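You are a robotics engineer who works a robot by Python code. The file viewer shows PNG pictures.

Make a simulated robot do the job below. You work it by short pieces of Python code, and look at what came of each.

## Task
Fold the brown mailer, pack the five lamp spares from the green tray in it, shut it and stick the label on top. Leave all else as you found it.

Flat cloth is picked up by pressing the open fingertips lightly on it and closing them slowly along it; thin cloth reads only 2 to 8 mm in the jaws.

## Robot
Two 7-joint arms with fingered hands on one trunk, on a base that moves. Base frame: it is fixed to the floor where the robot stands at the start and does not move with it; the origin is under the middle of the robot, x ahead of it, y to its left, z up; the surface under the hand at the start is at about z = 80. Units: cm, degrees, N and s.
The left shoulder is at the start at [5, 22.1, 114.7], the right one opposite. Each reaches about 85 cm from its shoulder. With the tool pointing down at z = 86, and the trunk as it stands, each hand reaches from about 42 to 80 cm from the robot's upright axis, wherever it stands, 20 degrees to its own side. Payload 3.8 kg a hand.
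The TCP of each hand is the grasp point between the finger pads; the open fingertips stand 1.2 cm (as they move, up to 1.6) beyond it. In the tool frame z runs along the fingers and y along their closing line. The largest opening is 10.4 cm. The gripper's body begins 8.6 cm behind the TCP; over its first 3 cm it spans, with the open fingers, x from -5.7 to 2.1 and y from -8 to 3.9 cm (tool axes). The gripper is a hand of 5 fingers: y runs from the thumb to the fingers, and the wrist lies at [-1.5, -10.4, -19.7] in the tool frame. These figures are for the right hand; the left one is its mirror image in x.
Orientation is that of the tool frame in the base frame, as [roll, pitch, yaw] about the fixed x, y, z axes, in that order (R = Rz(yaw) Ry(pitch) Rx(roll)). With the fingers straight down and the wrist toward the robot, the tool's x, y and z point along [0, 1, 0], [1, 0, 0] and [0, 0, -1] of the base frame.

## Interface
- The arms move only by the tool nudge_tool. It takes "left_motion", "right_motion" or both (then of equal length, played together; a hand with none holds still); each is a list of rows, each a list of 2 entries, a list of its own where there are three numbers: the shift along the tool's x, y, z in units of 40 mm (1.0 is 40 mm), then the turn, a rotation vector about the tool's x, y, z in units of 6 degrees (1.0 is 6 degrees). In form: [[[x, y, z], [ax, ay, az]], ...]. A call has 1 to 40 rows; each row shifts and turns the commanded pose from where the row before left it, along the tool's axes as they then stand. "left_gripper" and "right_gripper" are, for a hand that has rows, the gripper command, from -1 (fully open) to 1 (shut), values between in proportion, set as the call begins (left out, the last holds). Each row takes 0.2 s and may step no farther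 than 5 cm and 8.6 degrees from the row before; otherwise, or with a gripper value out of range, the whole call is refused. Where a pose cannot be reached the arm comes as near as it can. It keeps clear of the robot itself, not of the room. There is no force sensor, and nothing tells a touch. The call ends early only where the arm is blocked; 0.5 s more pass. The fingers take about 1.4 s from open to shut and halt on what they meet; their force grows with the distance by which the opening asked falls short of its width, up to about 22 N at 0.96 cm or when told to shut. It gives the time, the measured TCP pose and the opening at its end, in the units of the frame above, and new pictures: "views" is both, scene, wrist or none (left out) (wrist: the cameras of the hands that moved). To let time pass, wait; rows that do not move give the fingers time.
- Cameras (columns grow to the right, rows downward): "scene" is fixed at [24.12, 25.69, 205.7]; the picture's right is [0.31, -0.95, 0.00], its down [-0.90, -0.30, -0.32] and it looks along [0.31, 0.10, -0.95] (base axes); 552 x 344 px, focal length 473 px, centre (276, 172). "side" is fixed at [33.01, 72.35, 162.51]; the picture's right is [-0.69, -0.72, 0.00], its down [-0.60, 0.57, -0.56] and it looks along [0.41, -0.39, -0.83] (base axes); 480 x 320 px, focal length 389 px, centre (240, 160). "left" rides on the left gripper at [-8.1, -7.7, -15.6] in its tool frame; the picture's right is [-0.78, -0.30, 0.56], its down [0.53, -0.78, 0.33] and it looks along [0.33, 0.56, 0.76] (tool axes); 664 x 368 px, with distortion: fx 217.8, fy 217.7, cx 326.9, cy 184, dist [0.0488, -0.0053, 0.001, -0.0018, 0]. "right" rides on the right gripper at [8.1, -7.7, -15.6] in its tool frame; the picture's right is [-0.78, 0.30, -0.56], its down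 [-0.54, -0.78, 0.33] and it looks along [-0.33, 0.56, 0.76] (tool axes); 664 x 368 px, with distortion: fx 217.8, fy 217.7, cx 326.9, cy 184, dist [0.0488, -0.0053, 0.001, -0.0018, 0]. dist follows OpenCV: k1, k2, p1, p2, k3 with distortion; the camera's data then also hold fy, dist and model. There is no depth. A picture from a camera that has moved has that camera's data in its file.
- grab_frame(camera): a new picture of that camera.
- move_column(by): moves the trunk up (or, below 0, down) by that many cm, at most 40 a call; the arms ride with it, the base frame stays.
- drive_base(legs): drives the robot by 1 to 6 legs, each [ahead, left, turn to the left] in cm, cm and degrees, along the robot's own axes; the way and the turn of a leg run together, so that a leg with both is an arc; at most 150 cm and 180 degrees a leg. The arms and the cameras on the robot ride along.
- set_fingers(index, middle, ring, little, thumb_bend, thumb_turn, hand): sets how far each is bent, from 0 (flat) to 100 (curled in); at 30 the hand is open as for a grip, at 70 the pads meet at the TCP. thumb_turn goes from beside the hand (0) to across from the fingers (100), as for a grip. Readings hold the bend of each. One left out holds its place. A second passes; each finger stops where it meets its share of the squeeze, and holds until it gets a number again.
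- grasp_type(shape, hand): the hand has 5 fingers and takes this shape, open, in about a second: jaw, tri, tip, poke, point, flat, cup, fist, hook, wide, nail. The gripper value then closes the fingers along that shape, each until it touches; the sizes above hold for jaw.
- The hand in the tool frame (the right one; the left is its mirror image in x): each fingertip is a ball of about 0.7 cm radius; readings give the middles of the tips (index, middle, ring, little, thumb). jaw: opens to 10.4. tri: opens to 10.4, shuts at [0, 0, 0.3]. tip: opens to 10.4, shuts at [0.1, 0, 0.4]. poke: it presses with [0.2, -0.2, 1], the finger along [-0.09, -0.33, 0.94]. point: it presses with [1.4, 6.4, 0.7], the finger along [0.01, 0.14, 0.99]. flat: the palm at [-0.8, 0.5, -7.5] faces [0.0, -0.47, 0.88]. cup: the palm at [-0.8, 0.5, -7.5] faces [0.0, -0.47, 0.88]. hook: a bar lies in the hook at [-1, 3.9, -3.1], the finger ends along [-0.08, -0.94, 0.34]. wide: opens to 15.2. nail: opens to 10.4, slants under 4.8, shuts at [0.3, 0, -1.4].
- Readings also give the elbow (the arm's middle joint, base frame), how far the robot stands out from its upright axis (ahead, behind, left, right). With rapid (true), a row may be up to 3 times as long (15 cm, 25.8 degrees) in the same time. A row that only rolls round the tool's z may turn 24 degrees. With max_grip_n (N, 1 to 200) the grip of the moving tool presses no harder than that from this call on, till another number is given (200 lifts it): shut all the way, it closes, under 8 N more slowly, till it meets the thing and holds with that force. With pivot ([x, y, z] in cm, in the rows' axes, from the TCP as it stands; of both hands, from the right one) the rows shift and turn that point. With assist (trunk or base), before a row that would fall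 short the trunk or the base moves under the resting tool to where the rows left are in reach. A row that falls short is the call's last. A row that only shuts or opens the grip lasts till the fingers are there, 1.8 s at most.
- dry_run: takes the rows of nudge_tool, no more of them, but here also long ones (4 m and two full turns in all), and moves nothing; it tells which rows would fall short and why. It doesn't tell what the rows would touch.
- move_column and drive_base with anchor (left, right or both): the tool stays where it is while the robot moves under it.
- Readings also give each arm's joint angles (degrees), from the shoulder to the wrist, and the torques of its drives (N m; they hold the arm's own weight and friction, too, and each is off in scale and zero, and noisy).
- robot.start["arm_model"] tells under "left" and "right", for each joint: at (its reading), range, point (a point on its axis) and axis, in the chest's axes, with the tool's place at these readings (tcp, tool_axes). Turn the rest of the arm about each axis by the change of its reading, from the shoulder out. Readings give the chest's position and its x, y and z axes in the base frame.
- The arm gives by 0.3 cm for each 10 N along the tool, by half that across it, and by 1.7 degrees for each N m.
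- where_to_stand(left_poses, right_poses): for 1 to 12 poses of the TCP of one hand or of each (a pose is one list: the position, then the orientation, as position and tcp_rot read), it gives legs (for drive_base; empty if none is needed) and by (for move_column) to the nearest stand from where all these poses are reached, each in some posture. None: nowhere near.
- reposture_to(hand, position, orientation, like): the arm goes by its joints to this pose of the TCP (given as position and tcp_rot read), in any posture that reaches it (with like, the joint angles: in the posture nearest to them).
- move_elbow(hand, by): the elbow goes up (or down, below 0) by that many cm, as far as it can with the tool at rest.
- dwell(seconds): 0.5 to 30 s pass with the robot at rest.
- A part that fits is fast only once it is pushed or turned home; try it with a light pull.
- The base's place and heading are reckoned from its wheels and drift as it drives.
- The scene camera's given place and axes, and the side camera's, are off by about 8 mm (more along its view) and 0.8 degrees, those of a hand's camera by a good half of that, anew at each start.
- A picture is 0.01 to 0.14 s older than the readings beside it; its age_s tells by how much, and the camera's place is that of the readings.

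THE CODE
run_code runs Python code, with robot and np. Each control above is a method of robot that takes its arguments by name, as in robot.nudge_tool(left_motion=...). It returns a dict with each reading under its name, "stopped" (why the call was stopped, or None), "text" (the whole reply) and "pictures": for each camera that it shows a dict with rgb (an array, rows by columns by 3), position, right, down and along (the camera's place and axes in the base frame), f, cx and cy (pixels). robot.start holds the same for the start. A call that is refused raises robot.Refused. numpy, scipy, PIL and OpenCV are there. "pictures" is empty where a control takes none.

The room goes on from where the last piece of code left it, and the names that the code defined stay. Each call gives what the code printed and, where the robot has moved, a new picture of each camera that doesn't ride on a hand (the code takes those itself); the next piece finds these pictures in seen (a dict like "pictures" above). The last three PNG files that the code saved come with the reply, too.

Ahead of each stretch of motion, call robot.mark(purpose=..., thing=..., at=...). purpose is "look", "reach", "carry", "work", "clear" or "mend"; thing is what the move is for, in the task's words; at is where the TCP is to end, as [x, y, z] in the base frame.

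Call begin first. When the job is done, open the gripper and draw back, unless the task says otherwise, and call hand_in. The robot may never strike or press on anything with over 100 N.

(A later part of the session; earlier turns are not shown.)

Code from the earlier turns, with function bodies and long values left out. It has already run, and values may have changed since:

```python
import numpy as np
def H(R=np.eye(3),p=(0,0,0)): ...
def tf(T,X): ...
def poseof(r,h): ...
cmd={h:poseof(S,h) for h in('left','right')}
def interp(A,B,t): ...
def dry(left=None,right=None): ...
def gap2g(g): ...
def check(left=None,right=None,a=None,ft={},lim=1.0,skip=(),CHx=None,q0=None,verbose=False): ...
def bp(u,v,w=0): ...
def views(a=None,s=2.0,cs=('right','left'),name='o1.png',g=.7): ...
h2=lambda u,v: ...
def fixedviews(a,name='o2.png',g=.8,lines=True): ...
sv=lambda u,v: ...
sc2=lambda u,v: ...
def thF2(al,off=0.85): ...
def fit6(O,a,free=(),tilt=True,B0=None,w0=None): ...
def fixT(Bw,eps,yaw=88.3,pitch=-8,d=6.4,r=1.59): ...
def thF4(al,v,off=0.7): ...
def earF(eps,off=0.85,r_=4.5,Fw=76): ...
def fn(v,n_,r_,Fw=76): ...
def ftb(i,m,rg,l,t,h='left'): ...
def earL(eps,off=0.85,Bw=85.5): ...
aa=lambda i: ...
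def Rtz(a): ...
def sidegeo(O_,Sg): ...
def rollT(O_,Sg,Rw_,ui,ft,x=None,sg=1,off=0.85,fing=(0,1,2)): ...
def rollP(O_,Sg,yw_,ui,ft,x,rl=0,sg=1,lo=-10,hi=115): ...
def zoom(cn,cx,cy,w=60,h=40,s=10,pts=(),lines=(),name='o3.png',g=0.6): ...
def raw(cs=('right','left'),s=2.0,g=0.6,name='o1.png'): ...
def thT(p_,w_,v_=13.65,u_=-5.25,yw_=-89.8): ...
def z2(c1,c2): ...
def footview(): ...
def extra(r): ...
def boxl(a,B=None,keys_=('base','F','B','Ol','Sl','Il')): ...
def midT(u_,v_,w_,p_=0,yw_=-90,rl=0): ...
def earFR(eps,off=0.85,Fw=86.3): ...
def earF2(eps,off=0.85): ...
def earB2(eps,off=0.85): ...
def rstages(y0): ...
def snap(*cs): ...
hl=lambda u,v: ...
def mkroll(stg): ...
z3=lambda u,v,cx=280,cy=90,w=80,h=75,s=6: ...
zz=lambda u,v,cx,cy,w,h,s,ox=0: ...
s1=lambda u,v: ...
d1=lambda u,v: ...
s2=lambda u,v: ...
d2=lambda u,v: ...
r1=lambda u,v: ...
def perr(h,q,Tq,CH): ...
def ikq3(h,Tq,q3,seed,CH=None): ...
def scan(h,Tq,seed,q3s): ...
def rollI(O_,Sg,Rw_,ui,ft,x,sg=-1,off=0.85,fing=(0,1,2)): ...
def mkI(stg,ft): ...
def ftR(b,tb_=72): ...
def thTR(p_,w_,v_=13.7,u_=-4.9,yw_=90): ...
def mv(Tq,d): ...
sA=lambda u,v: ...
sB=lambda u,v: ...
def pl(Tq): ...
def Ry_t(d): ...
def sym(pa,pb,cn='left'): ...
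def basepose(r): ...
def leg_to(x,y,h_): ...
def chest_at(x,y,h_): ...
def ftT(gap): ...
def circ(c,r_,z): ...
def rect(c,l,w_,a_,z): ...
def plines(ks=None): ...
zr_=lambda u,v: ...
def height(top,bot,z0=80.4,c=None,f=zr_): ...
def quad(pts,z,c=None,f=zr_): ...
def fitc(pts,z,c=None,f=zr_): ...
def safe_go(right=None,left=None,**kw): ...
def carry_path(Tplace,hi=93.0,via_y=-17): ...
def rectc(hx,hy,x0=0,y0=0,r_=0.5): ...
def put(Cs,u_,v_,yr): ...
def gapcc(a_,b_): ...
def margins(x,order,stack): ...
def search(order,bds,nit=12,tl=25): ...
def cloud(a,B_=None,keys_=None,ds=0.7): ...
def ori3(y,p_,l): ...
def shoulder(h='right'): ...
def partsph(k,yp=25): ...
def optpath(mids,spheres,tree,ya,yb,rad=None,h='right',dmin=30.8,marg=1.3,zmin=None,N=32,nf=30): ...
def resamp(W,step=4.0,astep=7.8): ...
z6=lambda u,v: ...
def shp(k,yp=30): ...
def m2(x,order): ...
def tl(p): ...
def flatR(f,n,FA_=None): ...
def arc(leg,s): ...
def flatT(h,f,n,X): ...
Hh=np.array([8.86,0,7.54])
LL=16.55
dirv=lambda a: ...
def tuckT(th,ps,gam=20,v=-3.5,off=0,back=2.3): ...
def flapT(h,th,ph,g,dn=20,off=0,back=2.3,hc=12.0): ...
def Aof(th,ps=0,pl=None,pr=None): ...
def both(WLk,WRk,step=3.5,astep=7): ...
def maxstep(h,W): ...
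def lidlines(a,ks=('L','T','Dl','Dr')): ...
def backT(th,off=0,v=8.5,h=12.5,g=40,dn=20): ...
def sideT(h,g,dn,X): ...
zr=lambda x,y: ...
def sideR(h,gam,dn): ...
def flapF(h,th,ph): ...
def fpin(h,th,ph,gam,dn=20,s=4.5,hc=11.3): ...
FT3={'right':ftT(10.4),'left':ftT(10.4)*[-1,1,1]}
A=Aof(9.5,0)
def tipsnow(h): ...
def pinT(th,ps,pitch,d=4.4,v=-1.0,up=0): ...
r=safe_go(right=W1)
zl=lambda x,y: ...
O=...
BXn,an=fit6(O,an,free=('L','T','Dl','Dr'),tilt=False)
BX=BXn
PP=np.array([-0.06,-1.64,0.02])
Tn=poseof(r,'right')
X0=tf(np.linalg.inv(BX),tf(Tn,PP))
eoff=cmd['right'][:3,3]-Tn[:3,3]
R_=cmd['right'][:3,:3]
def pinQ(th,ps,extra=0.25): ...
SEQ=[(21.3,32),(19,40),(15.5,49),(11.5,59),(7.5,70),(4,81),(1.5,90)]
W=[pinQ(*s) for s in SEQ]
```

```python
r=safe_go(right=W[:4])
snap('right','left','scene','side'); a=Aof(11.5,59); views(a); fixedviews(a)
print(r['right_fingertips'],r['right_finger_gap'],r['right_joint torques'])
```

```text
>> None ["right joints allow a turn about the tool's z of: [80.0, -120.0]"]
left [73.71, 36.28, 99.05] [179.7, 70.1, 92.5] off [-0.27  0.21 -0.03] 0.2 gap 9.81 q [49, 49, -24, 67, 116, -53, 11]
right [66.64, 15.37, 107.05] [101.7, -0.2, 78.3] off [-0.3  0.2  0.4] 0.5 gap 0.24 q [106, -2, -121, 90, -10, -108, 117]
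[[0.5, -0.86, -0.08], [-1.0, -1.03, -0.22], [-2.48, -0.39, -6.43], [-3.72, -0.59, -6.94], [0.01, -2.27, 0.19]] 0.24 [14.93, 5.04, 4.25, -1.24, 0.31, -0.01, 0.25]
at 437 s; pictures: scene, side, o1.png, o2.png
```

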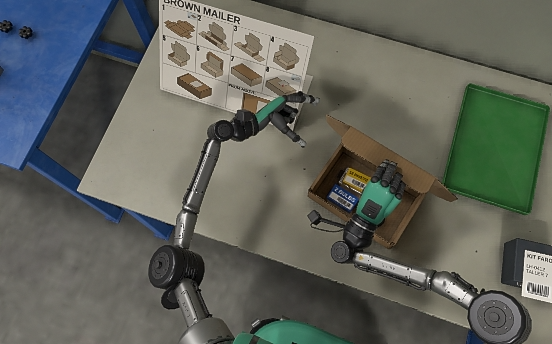

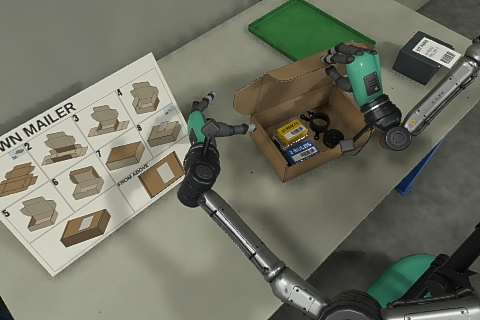

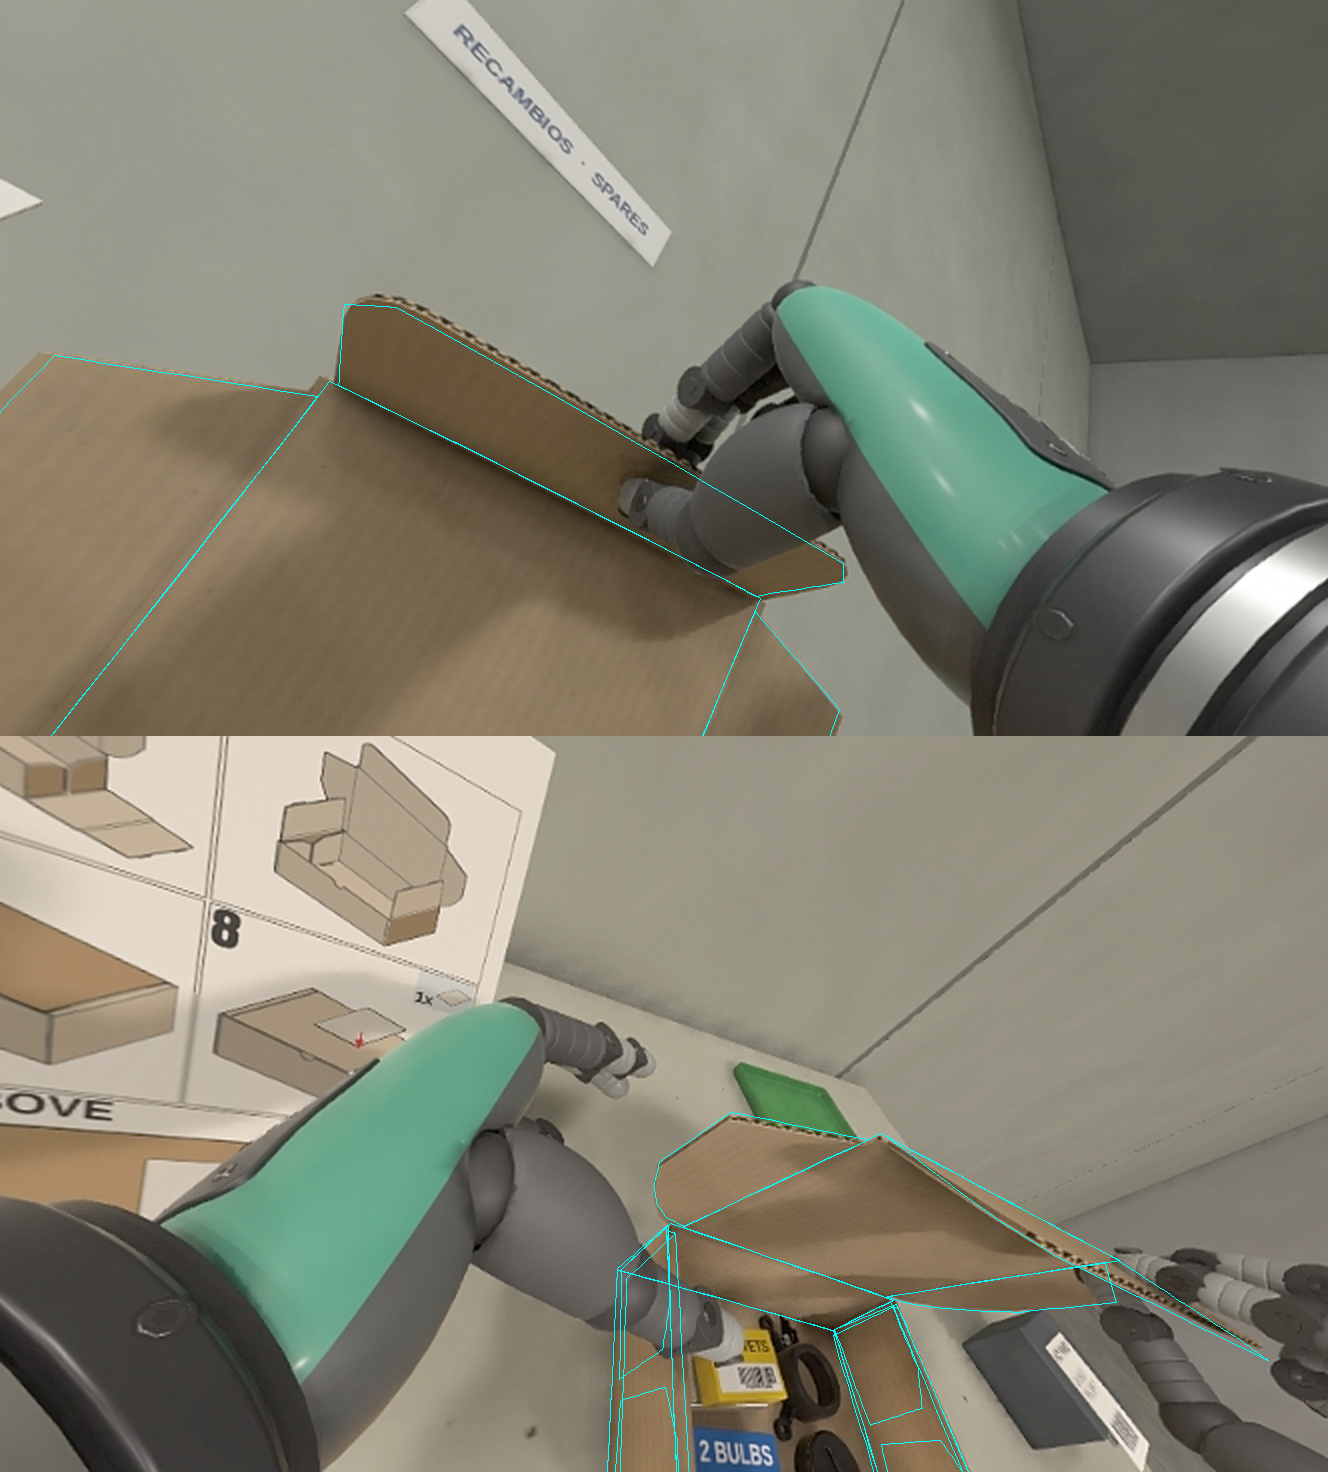

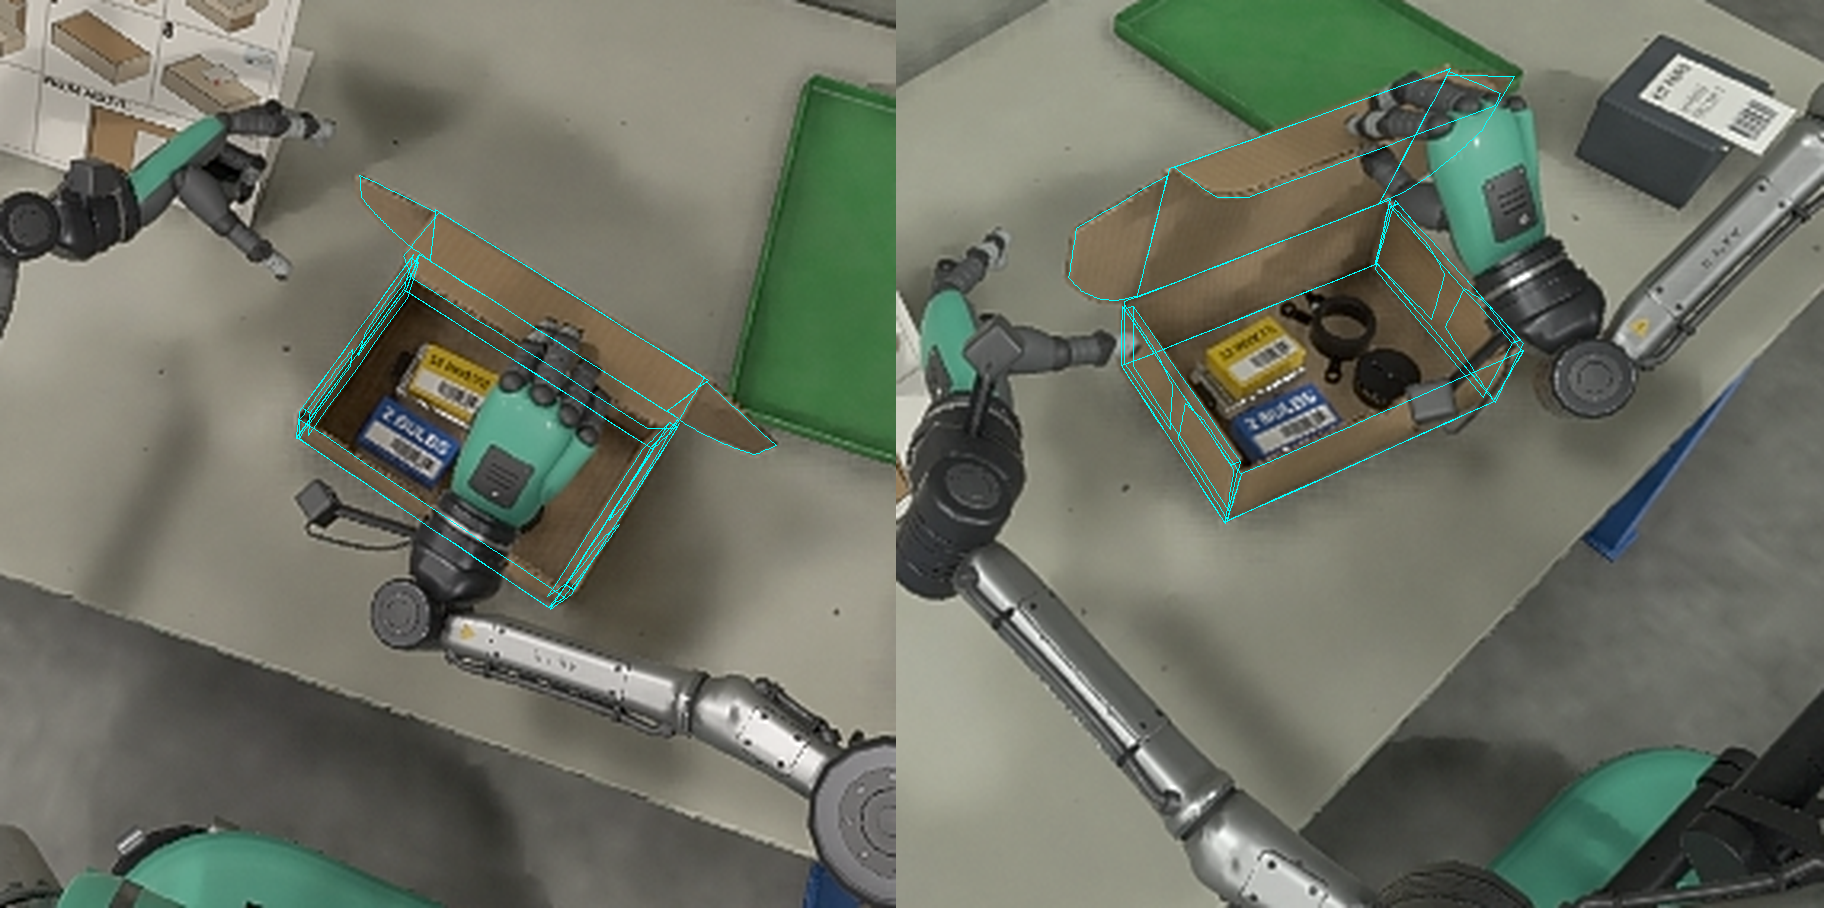

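```python
W=[pinQ(*s,extra=0.45) for s in [(7.5,70),(4.5,80),(2.5,88),(1,96),(0,102)]]
check(None,W,Aof(3,0),ft={'right':ftT(0.5),'left':FT3['left']},lim=2.5,skip=('T',))
r=safe_go(right=W)
snap('right','left','scene','side'); a=Aof(0,102); views(a); fixedviews(a)
print(r['right_fingertips'],r['right_finger_gap'],r['right_joint torques'])
```

```text
rows 5 ik err {'left': np.float64(0.0), 'right': np.float64(0.0)} end q {'left': [49, 48, -22, 67, 113, -54, 12], 'right': [97, 0, -117, 82, -19, -101, 115]}
  r L/middle_tip 1.47@4; r L/index_tip 1.66@4; r L/thumb_tip 1.92@4; r L/middle 2.46@4
>> None ["right joints allow a turn about the tool's z of: [90.0, -120.0]"]
left [73.58, 36.24, 99.14] [179.3, 70.1, 92.2] off [-0.4   0.17  0.06] 0.3 gap 9.81 q [49, 49, -24, 67, 116, -53, 11]
right [69.68, 14.55, 105.22] [100.6, -0.3, 78.3] off [-0.26  0.29  0.82] 1.5 gap 0.27 q [97, 0, -117, 82, -21, -102, 115]
[[0.52, -1.11, -0.22], [-1.02, -1.0, -0.34], [-2.48, -0.39, -6.43], [-3.72, -0.59, -6.94], [0.01, -2.27, 0.19]] 0.27 [9.67, 4.19, 3.16, -0.29, 2.01, 0.42, 0.04]
at 441 s; pictures: scene, side, o1.png, o2.png
```

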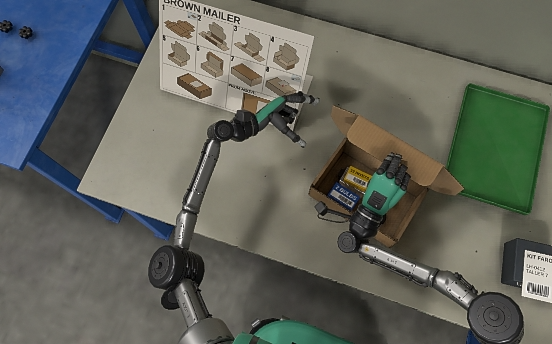

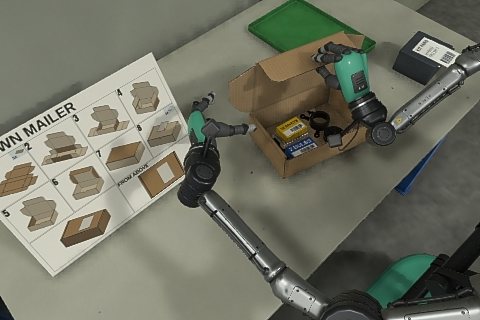

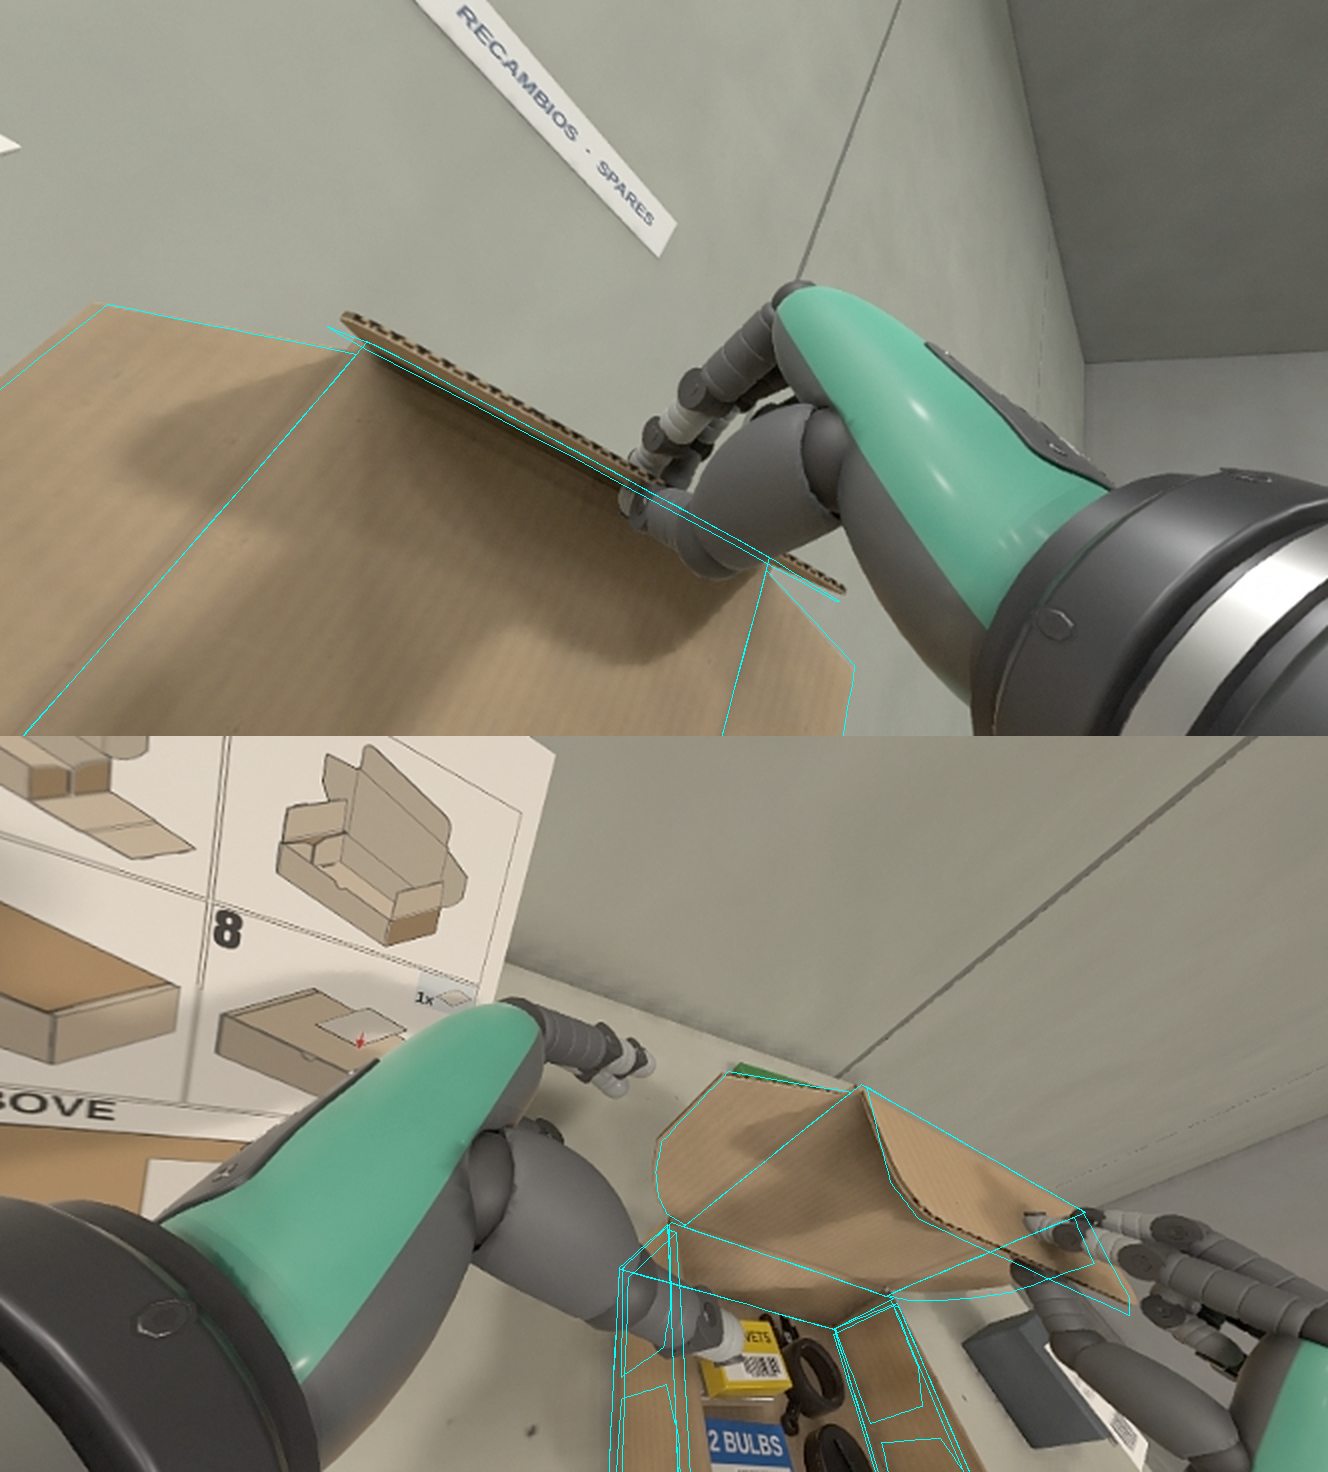

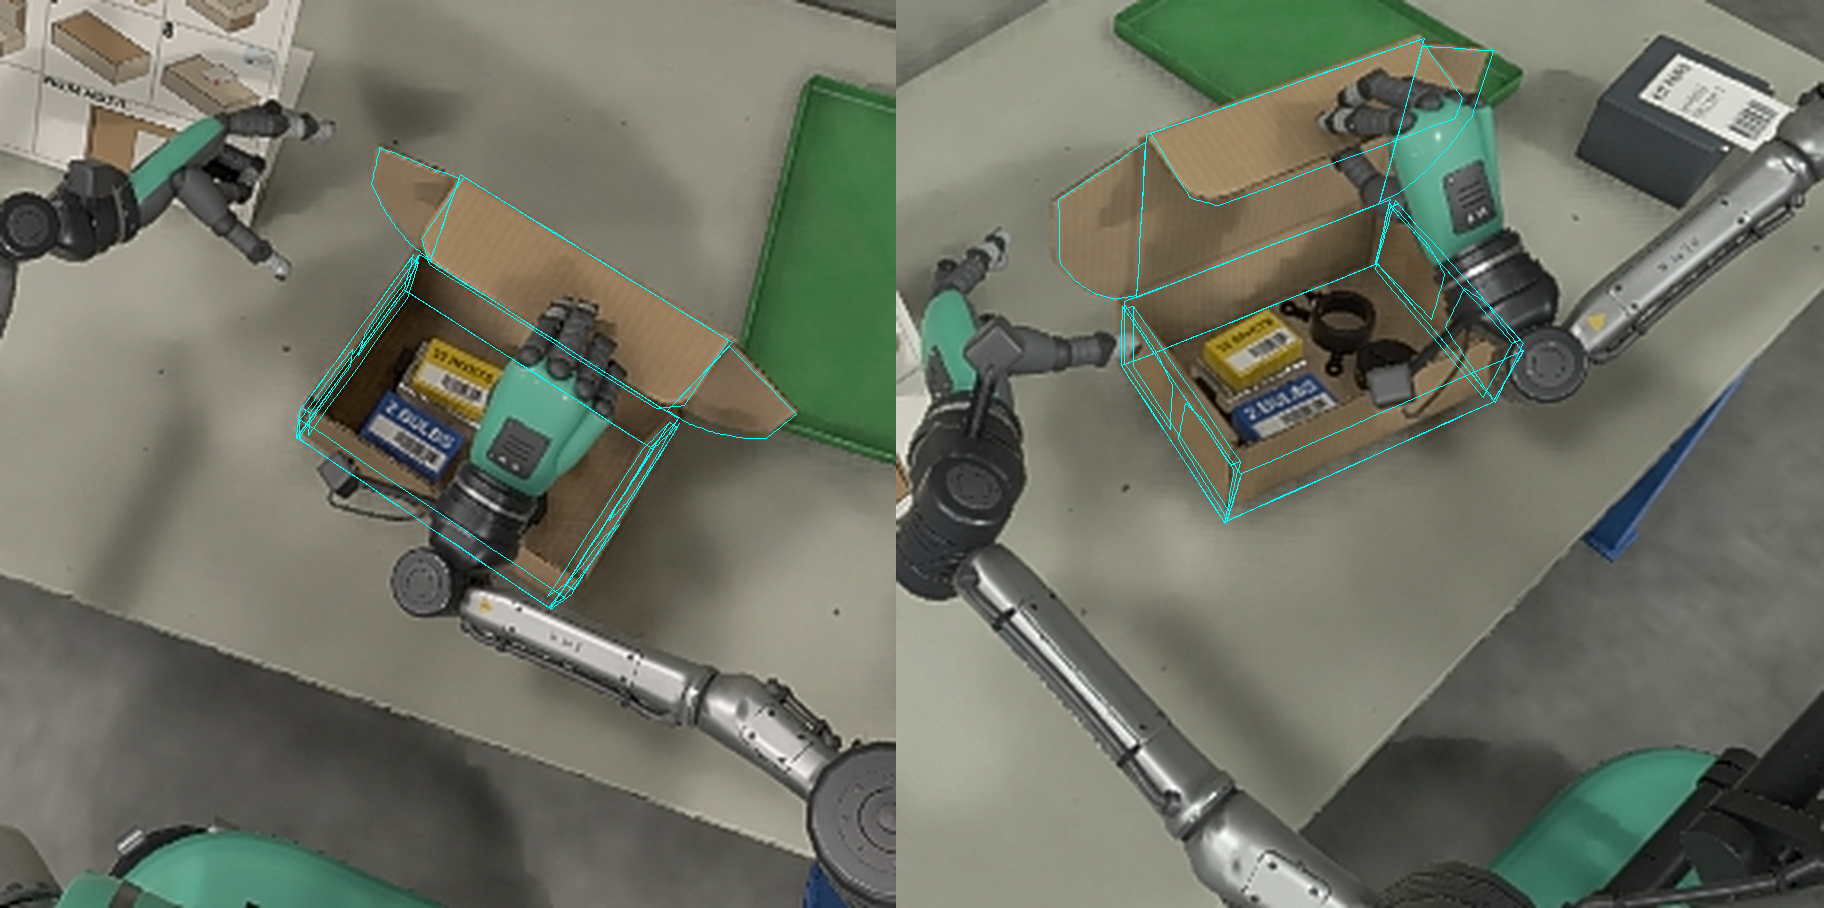

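```python
Wb=[pinQ(*s,extra=0.2) for s in [(2.5,88),(6,74),(9,62)]]
Trel=mv(pinQ(10,54,extra=0),-1.3*R_[:,1])
A=Aof(9.5,49)
TRw=fpin('right',9.5,5,18,s=9.3); TLw=fpin('left',9.5,1,18,s=9.3)
zt=R_[:,2]
k1=mv(Trel,-5.0*zt)
k2=interp(k1,TRw,0.5); k2[:3,3]=bp(-5.5,-15,23.5)
k3=interp(k1,TRw,0.85); k3[:3,3]=bp(2.5,-23.5,20)
WL,WR=both([cmd['left'],cmd['left'],TLw],[Trel,k1,k2,k3,TRw],3.5,7.3)
print(len(WR)); print(dry(right=Wb+[Trel]+WR)[:300])
FT7={'right':ftT(7.0),'left':FT3['left']}
check(WL,WR,A,ft=FT7,lim=2.0)
PH1=[(3,18),(6,30),(14,41),(25,50),(40,52),(55,53),(70,54),(78,54)]
def rest(h):
    return [fpin(h,9.5,3,18)]+[fpin(h,9.5,*p_) for p_ in PH1]+[fpin(h,t_,p_,50,s=4.2) for t_,p_ in [(14,90),(25,100),(35,104),(45,105)]]
print(dry(right=Wb+[Trel]+WR[1::2]+rest('right'))[:300]); print(dry(left=WL[-1:]+rest('left'))[:300])
```

```text
16
every row is in reach
right fingertips at the last pose, as now bent (base frame): [[64.1, -4.4, 99.4], [63.8, -5.0, 98.1], [60.6, -10.6, 98.8], [60.0, -11.2, 97.8], [63.2, -3.5, 98.8]]
rows 16 ik err {'left': np.float64(0.0), 'right': np.float64(0.0)} end q {'left': [61, 37, -22, 48, 107, -61, 6], 'right': [71, 65, -78, 118, 3, -34, 155]}
  r T/ring 0.92@0; r T/middle_tip 1.11@4; r T/index_tip 1.64@5; r T/little 1.79@0
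every row is in reach
right fingertips at the last pose, as now bent (base frame): [[59.7, 8.3, 93.5], [59.1, 8.0, 92.1], [53.5, 4.9, 92.9], [52.6, 4.8, 91.9], [59.4, 9.5, 92.9]]
every row is in reach
left fingertips at the last pose, as now bent (base frame): [[71.4, 30.2, 93.7], [71.1, 30.6, 92.0], [62.3, 32.1, 92.5], [61.6, 32.9, 91.6], [61.2, 24.1, 93.0]]
at 444 s; pictures: scene, side
```

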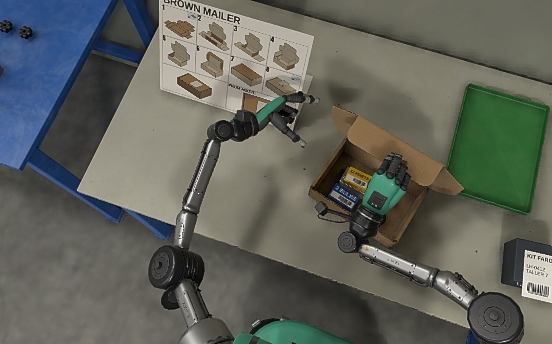

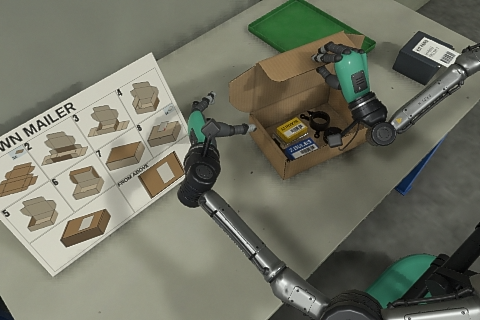

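```python
robot.mark(purpose='clear',thing='tuck of the mailer lid',at=[round(float(v),1) for v in k1[:3,3]])
r=safe_go(right=Wb)
Wo=[interp(cmd['right'],Trel,s) for s in (0.3,0.65,1.0)]
robot.mark(purpose='reach',thing='dust flaps of the mailer lid',at=[round(float(v),1) for v in TRw[:3,3]])
r=safe_go(left=[cmd['left']]*3+WL,right=Wo+WR,rg=gap2g(6.5),lg=gap2g(6.5))
snap('right','left','scene','side'); views(A); fixedviews(A)
print(r['right_fingertips'],r['left_fingertips'])
```

```text
>> None ["right joints allow a turn about the tool's z of: [90.0, -130.0]"]
left [73.84, 36.06, 98.99] [-179.9, 70.0, 92.9] off [-0.14 -0.01 -0.09] 0.2 gap 9.81 q [49, 49, -24, 67, 116, -53, 11]
right [67.48, 14.96, 106.71] [101.8, -0.1, 78.3] off [-0.12 -0.01 -0.09] 0.4 gap 0.15 q [95, 3, -110, 89, -26, -103, 106]
>> None ["left joints allow a turn about the tool's z of: [20.0, -70.0]", "right joints allow a turn about the tool's z of: [160.0, -30.0]"]
left [77.67, 34.94, 99.06] [179.8, 70.1, 90.9] off [-0.18  0.1   0.1 ] 0.1 gap 6.47 q [62, 40, -27, 50, 113, -59, 6]
right [64.81, -5.2, 98.99] [-179.7, -69.9, 55.1] off [-0.24 -0.03  0.14] 0.3 gap 6.53 q [63, 65, -70, 119, 6, -34, 149]
[[0.89, 3.95, 0.4], [-0.94, 3.85, 0.39], [-2.55, -0.77, -5.45], [-3.68, -0.84, -6.15], [0.09, -4.12, 0.34]] [[-0.86, 4.0, 0.45], [0.92, 3.96, 0.35], [2.49, -0.7, -5.45], [3.62, -0.76, -6.22], [-0.01, -4.04, 0.38]]
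at 450 s; pictures: scene, side, o1.png, o2.png
```

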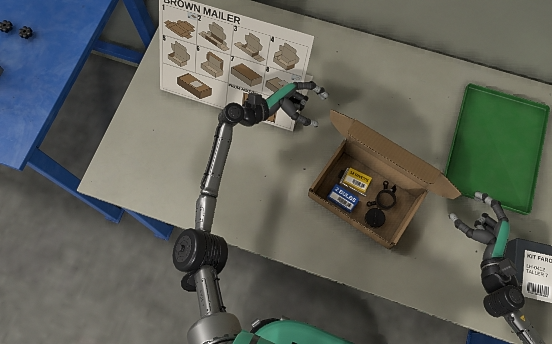

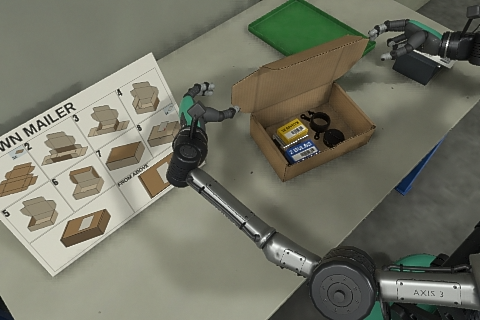

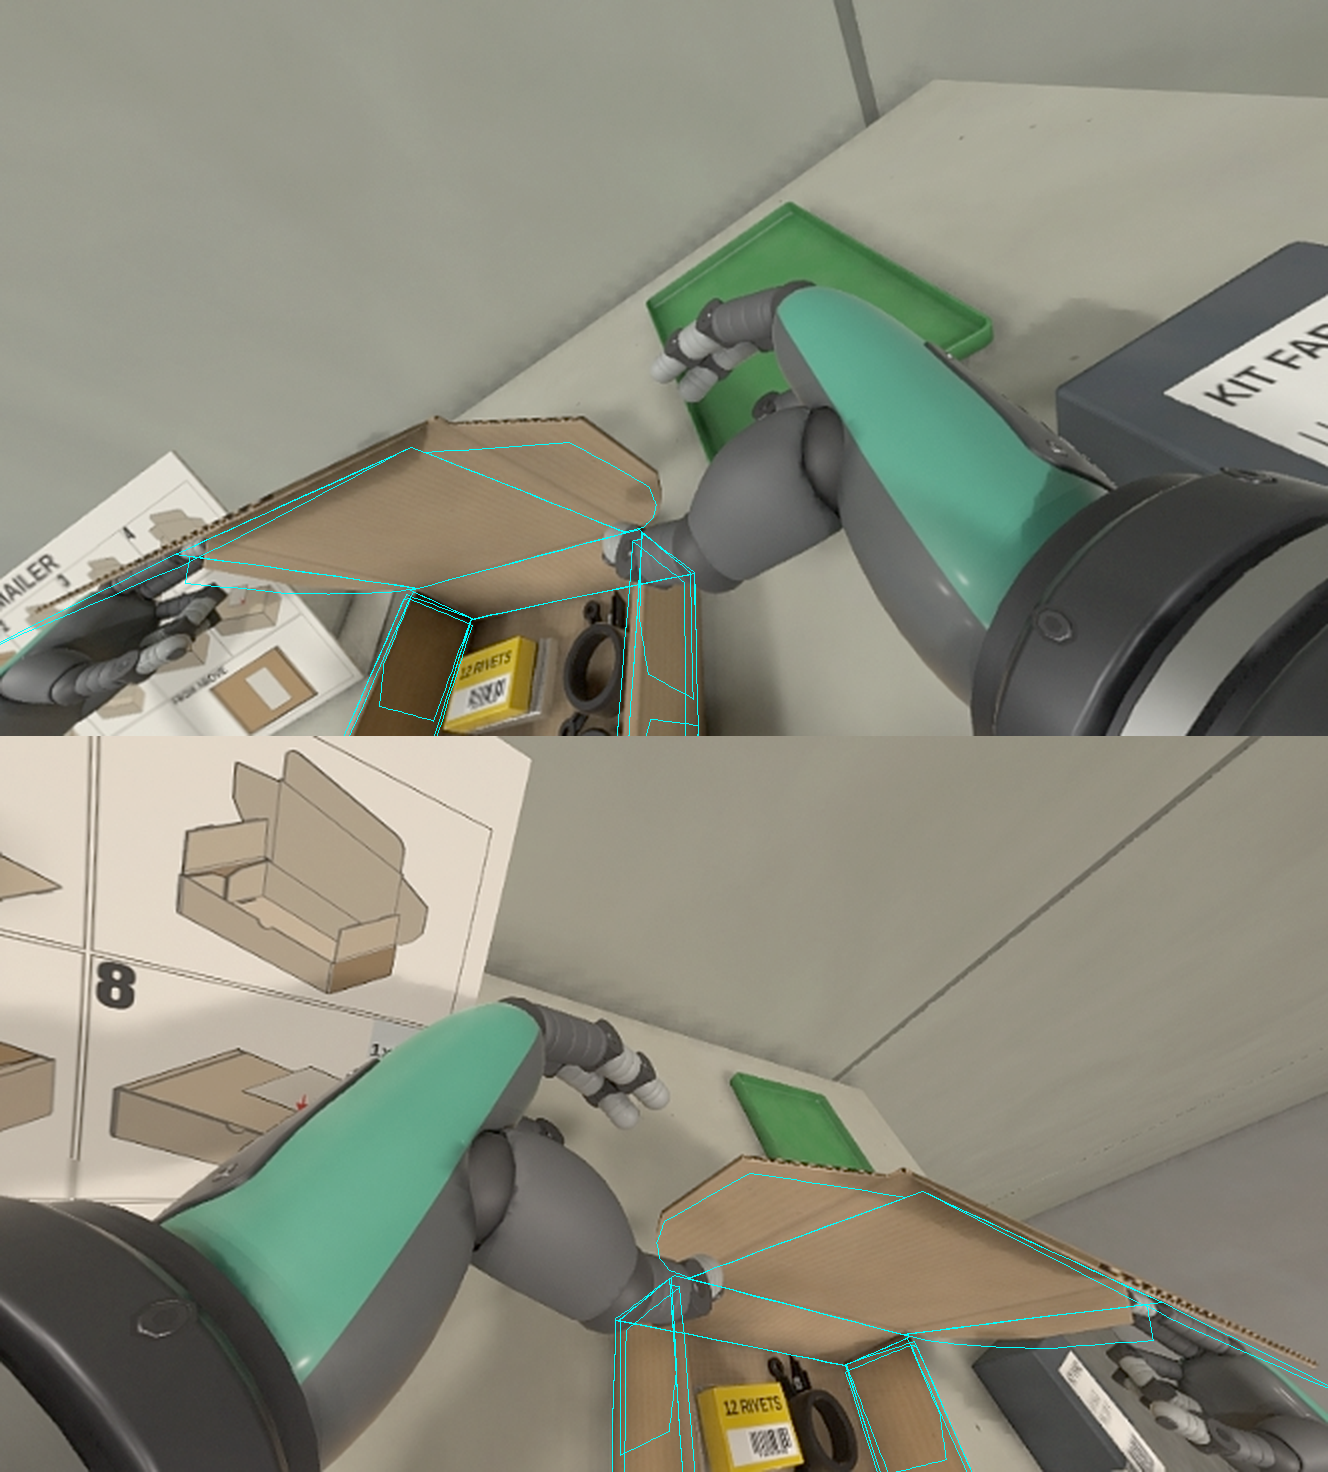

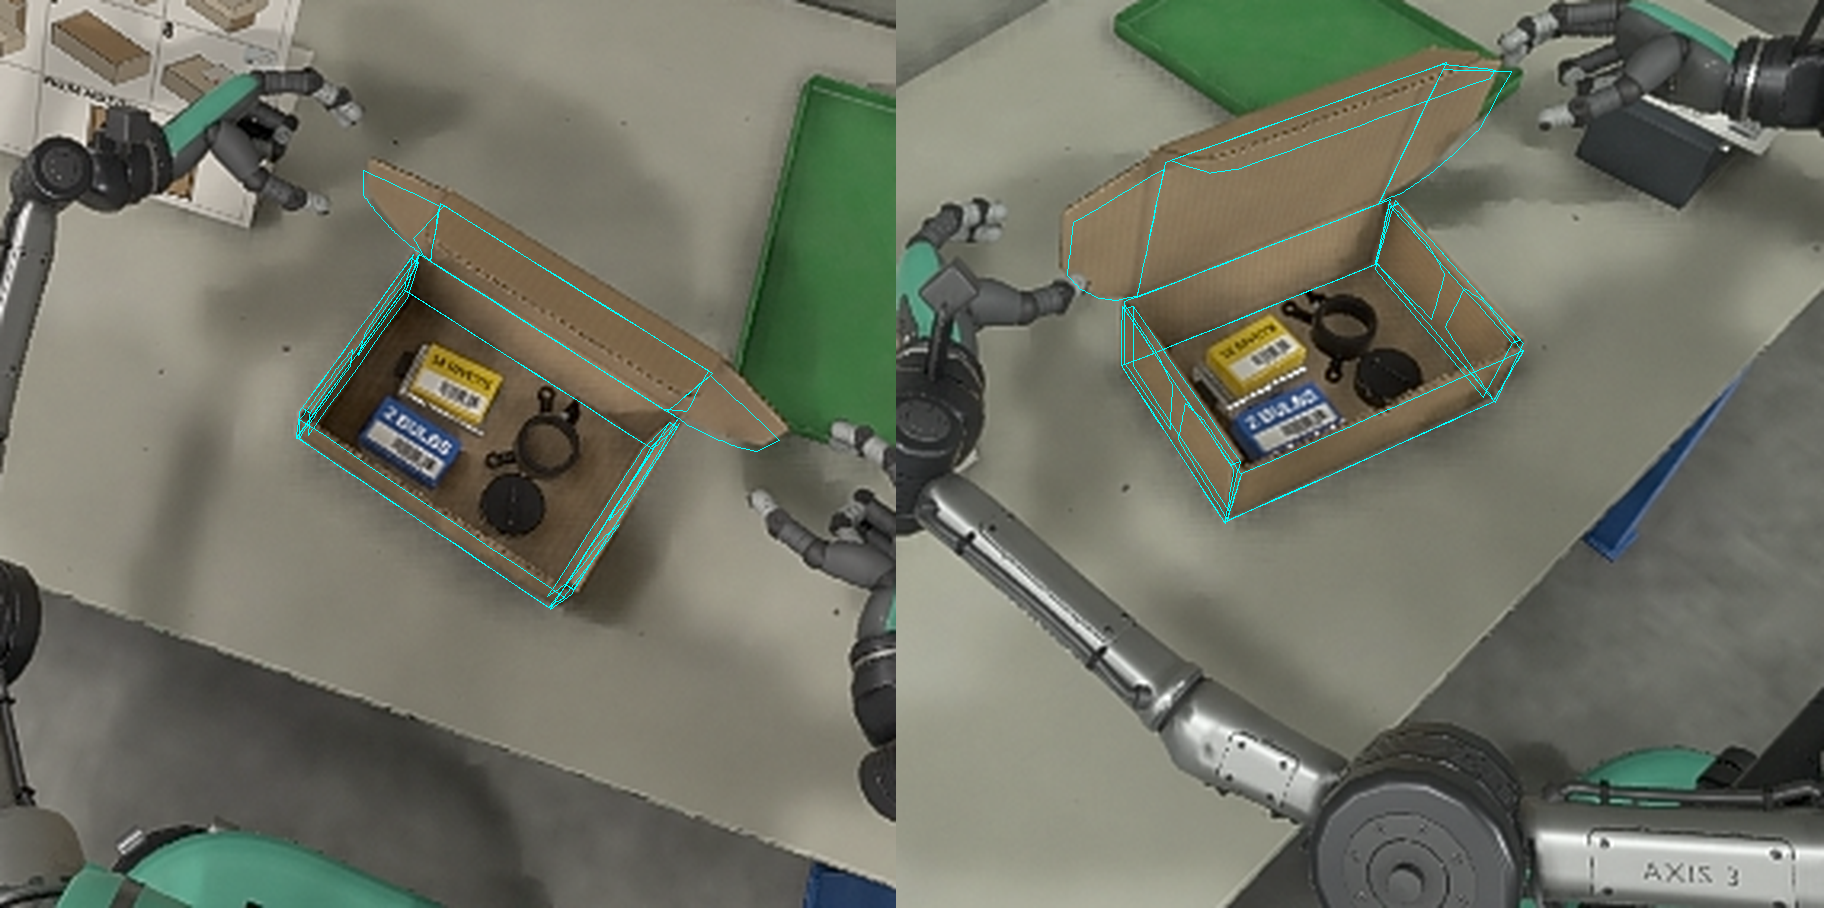

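```python
O=[('right',h2(436,418),'L',32.55,-11.45),('right',h2(584,419),'Dr',29.6,-18.15),('right',h2(659,474),'Dr',23.3,-18.15),('right',h2(410,590),'B',16,12.3),('right',h2(470,620),'B',8.45,12.1),('right',h2(33,608),'T',39.5,-9.3),
 ('left',hl(745,1158),'Dl',29.6,18.15),('left',hl(660,1213),'Dl',23.3,18.15),('left',hl(905,1170),'L',32.55,11.45),('left',hl(1130,1322),'Dr',29.6,-18.15),('left',hl(908,1334),'B',16,-12.3),('left',hl(846,1366),'B',8.45,-12.1),
 ('scene',sc2(299,418),'F',-15.85,12.55),('scene',sc2(299,436),'F',-8.45,12.55),('scene',sc2(572,595),'F',-15.85,-12.55),('scene',sc2(371,159),'Dl',29.6,18.15),('scene',sc2(788,433),'Dr',29.6,-18.15),('scene',sc2(445,226),'T',39.5,9.3),('scene',sc2(675,378),'T',39.5,-9.3),
 ('side',sv(1228,519),'F',-8.45,12.55),('side',sv(1240,466),'F',-15.85,12.55),('side',sv(1063,212),'Dl',29.6,18.15),('side',sv(1524,342),'F',-15.85,-12.55)]
O=[o for o in O if not(o[0]=='right' and o[2]=='T')]
BX,A=fit6(O,Aof(5,50),free=('L','T','Dl','Dr'),tilt=False)
views(A); fixedviews(A); print(A['L']+A['B']-90)
```

```text
fit [ 65.34  16.66 -16.45   0.     0.    -0.     8.07  43.53   1.88   6.46] ('L', 'T', 'Dl', 'Dr')
 res [[-0.8, 0.1], [-0.6, -0.0], [-0.6, 0.0], [0.2, 0.1], [0.7, -0.1], [0.1, -0.2], [0.2, 0.0], [0.3, -0.3], [1.2, -0.1], [-0.1, 0.1], [-0.7, -0.3], [0.1, 0.1], [0.0, 0.2], [-0.3, 0.1], [-0.1, 0.1], [0.0, -0.3], [0.0, 0.3], [0.2, -0.1], [0.0, 0.1], [0.1, 0.3], [0.2, 0.0], [-0.0, 0.3]]
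4.943390916850618
at 450 s; pictures: o1.png, o2.png
```

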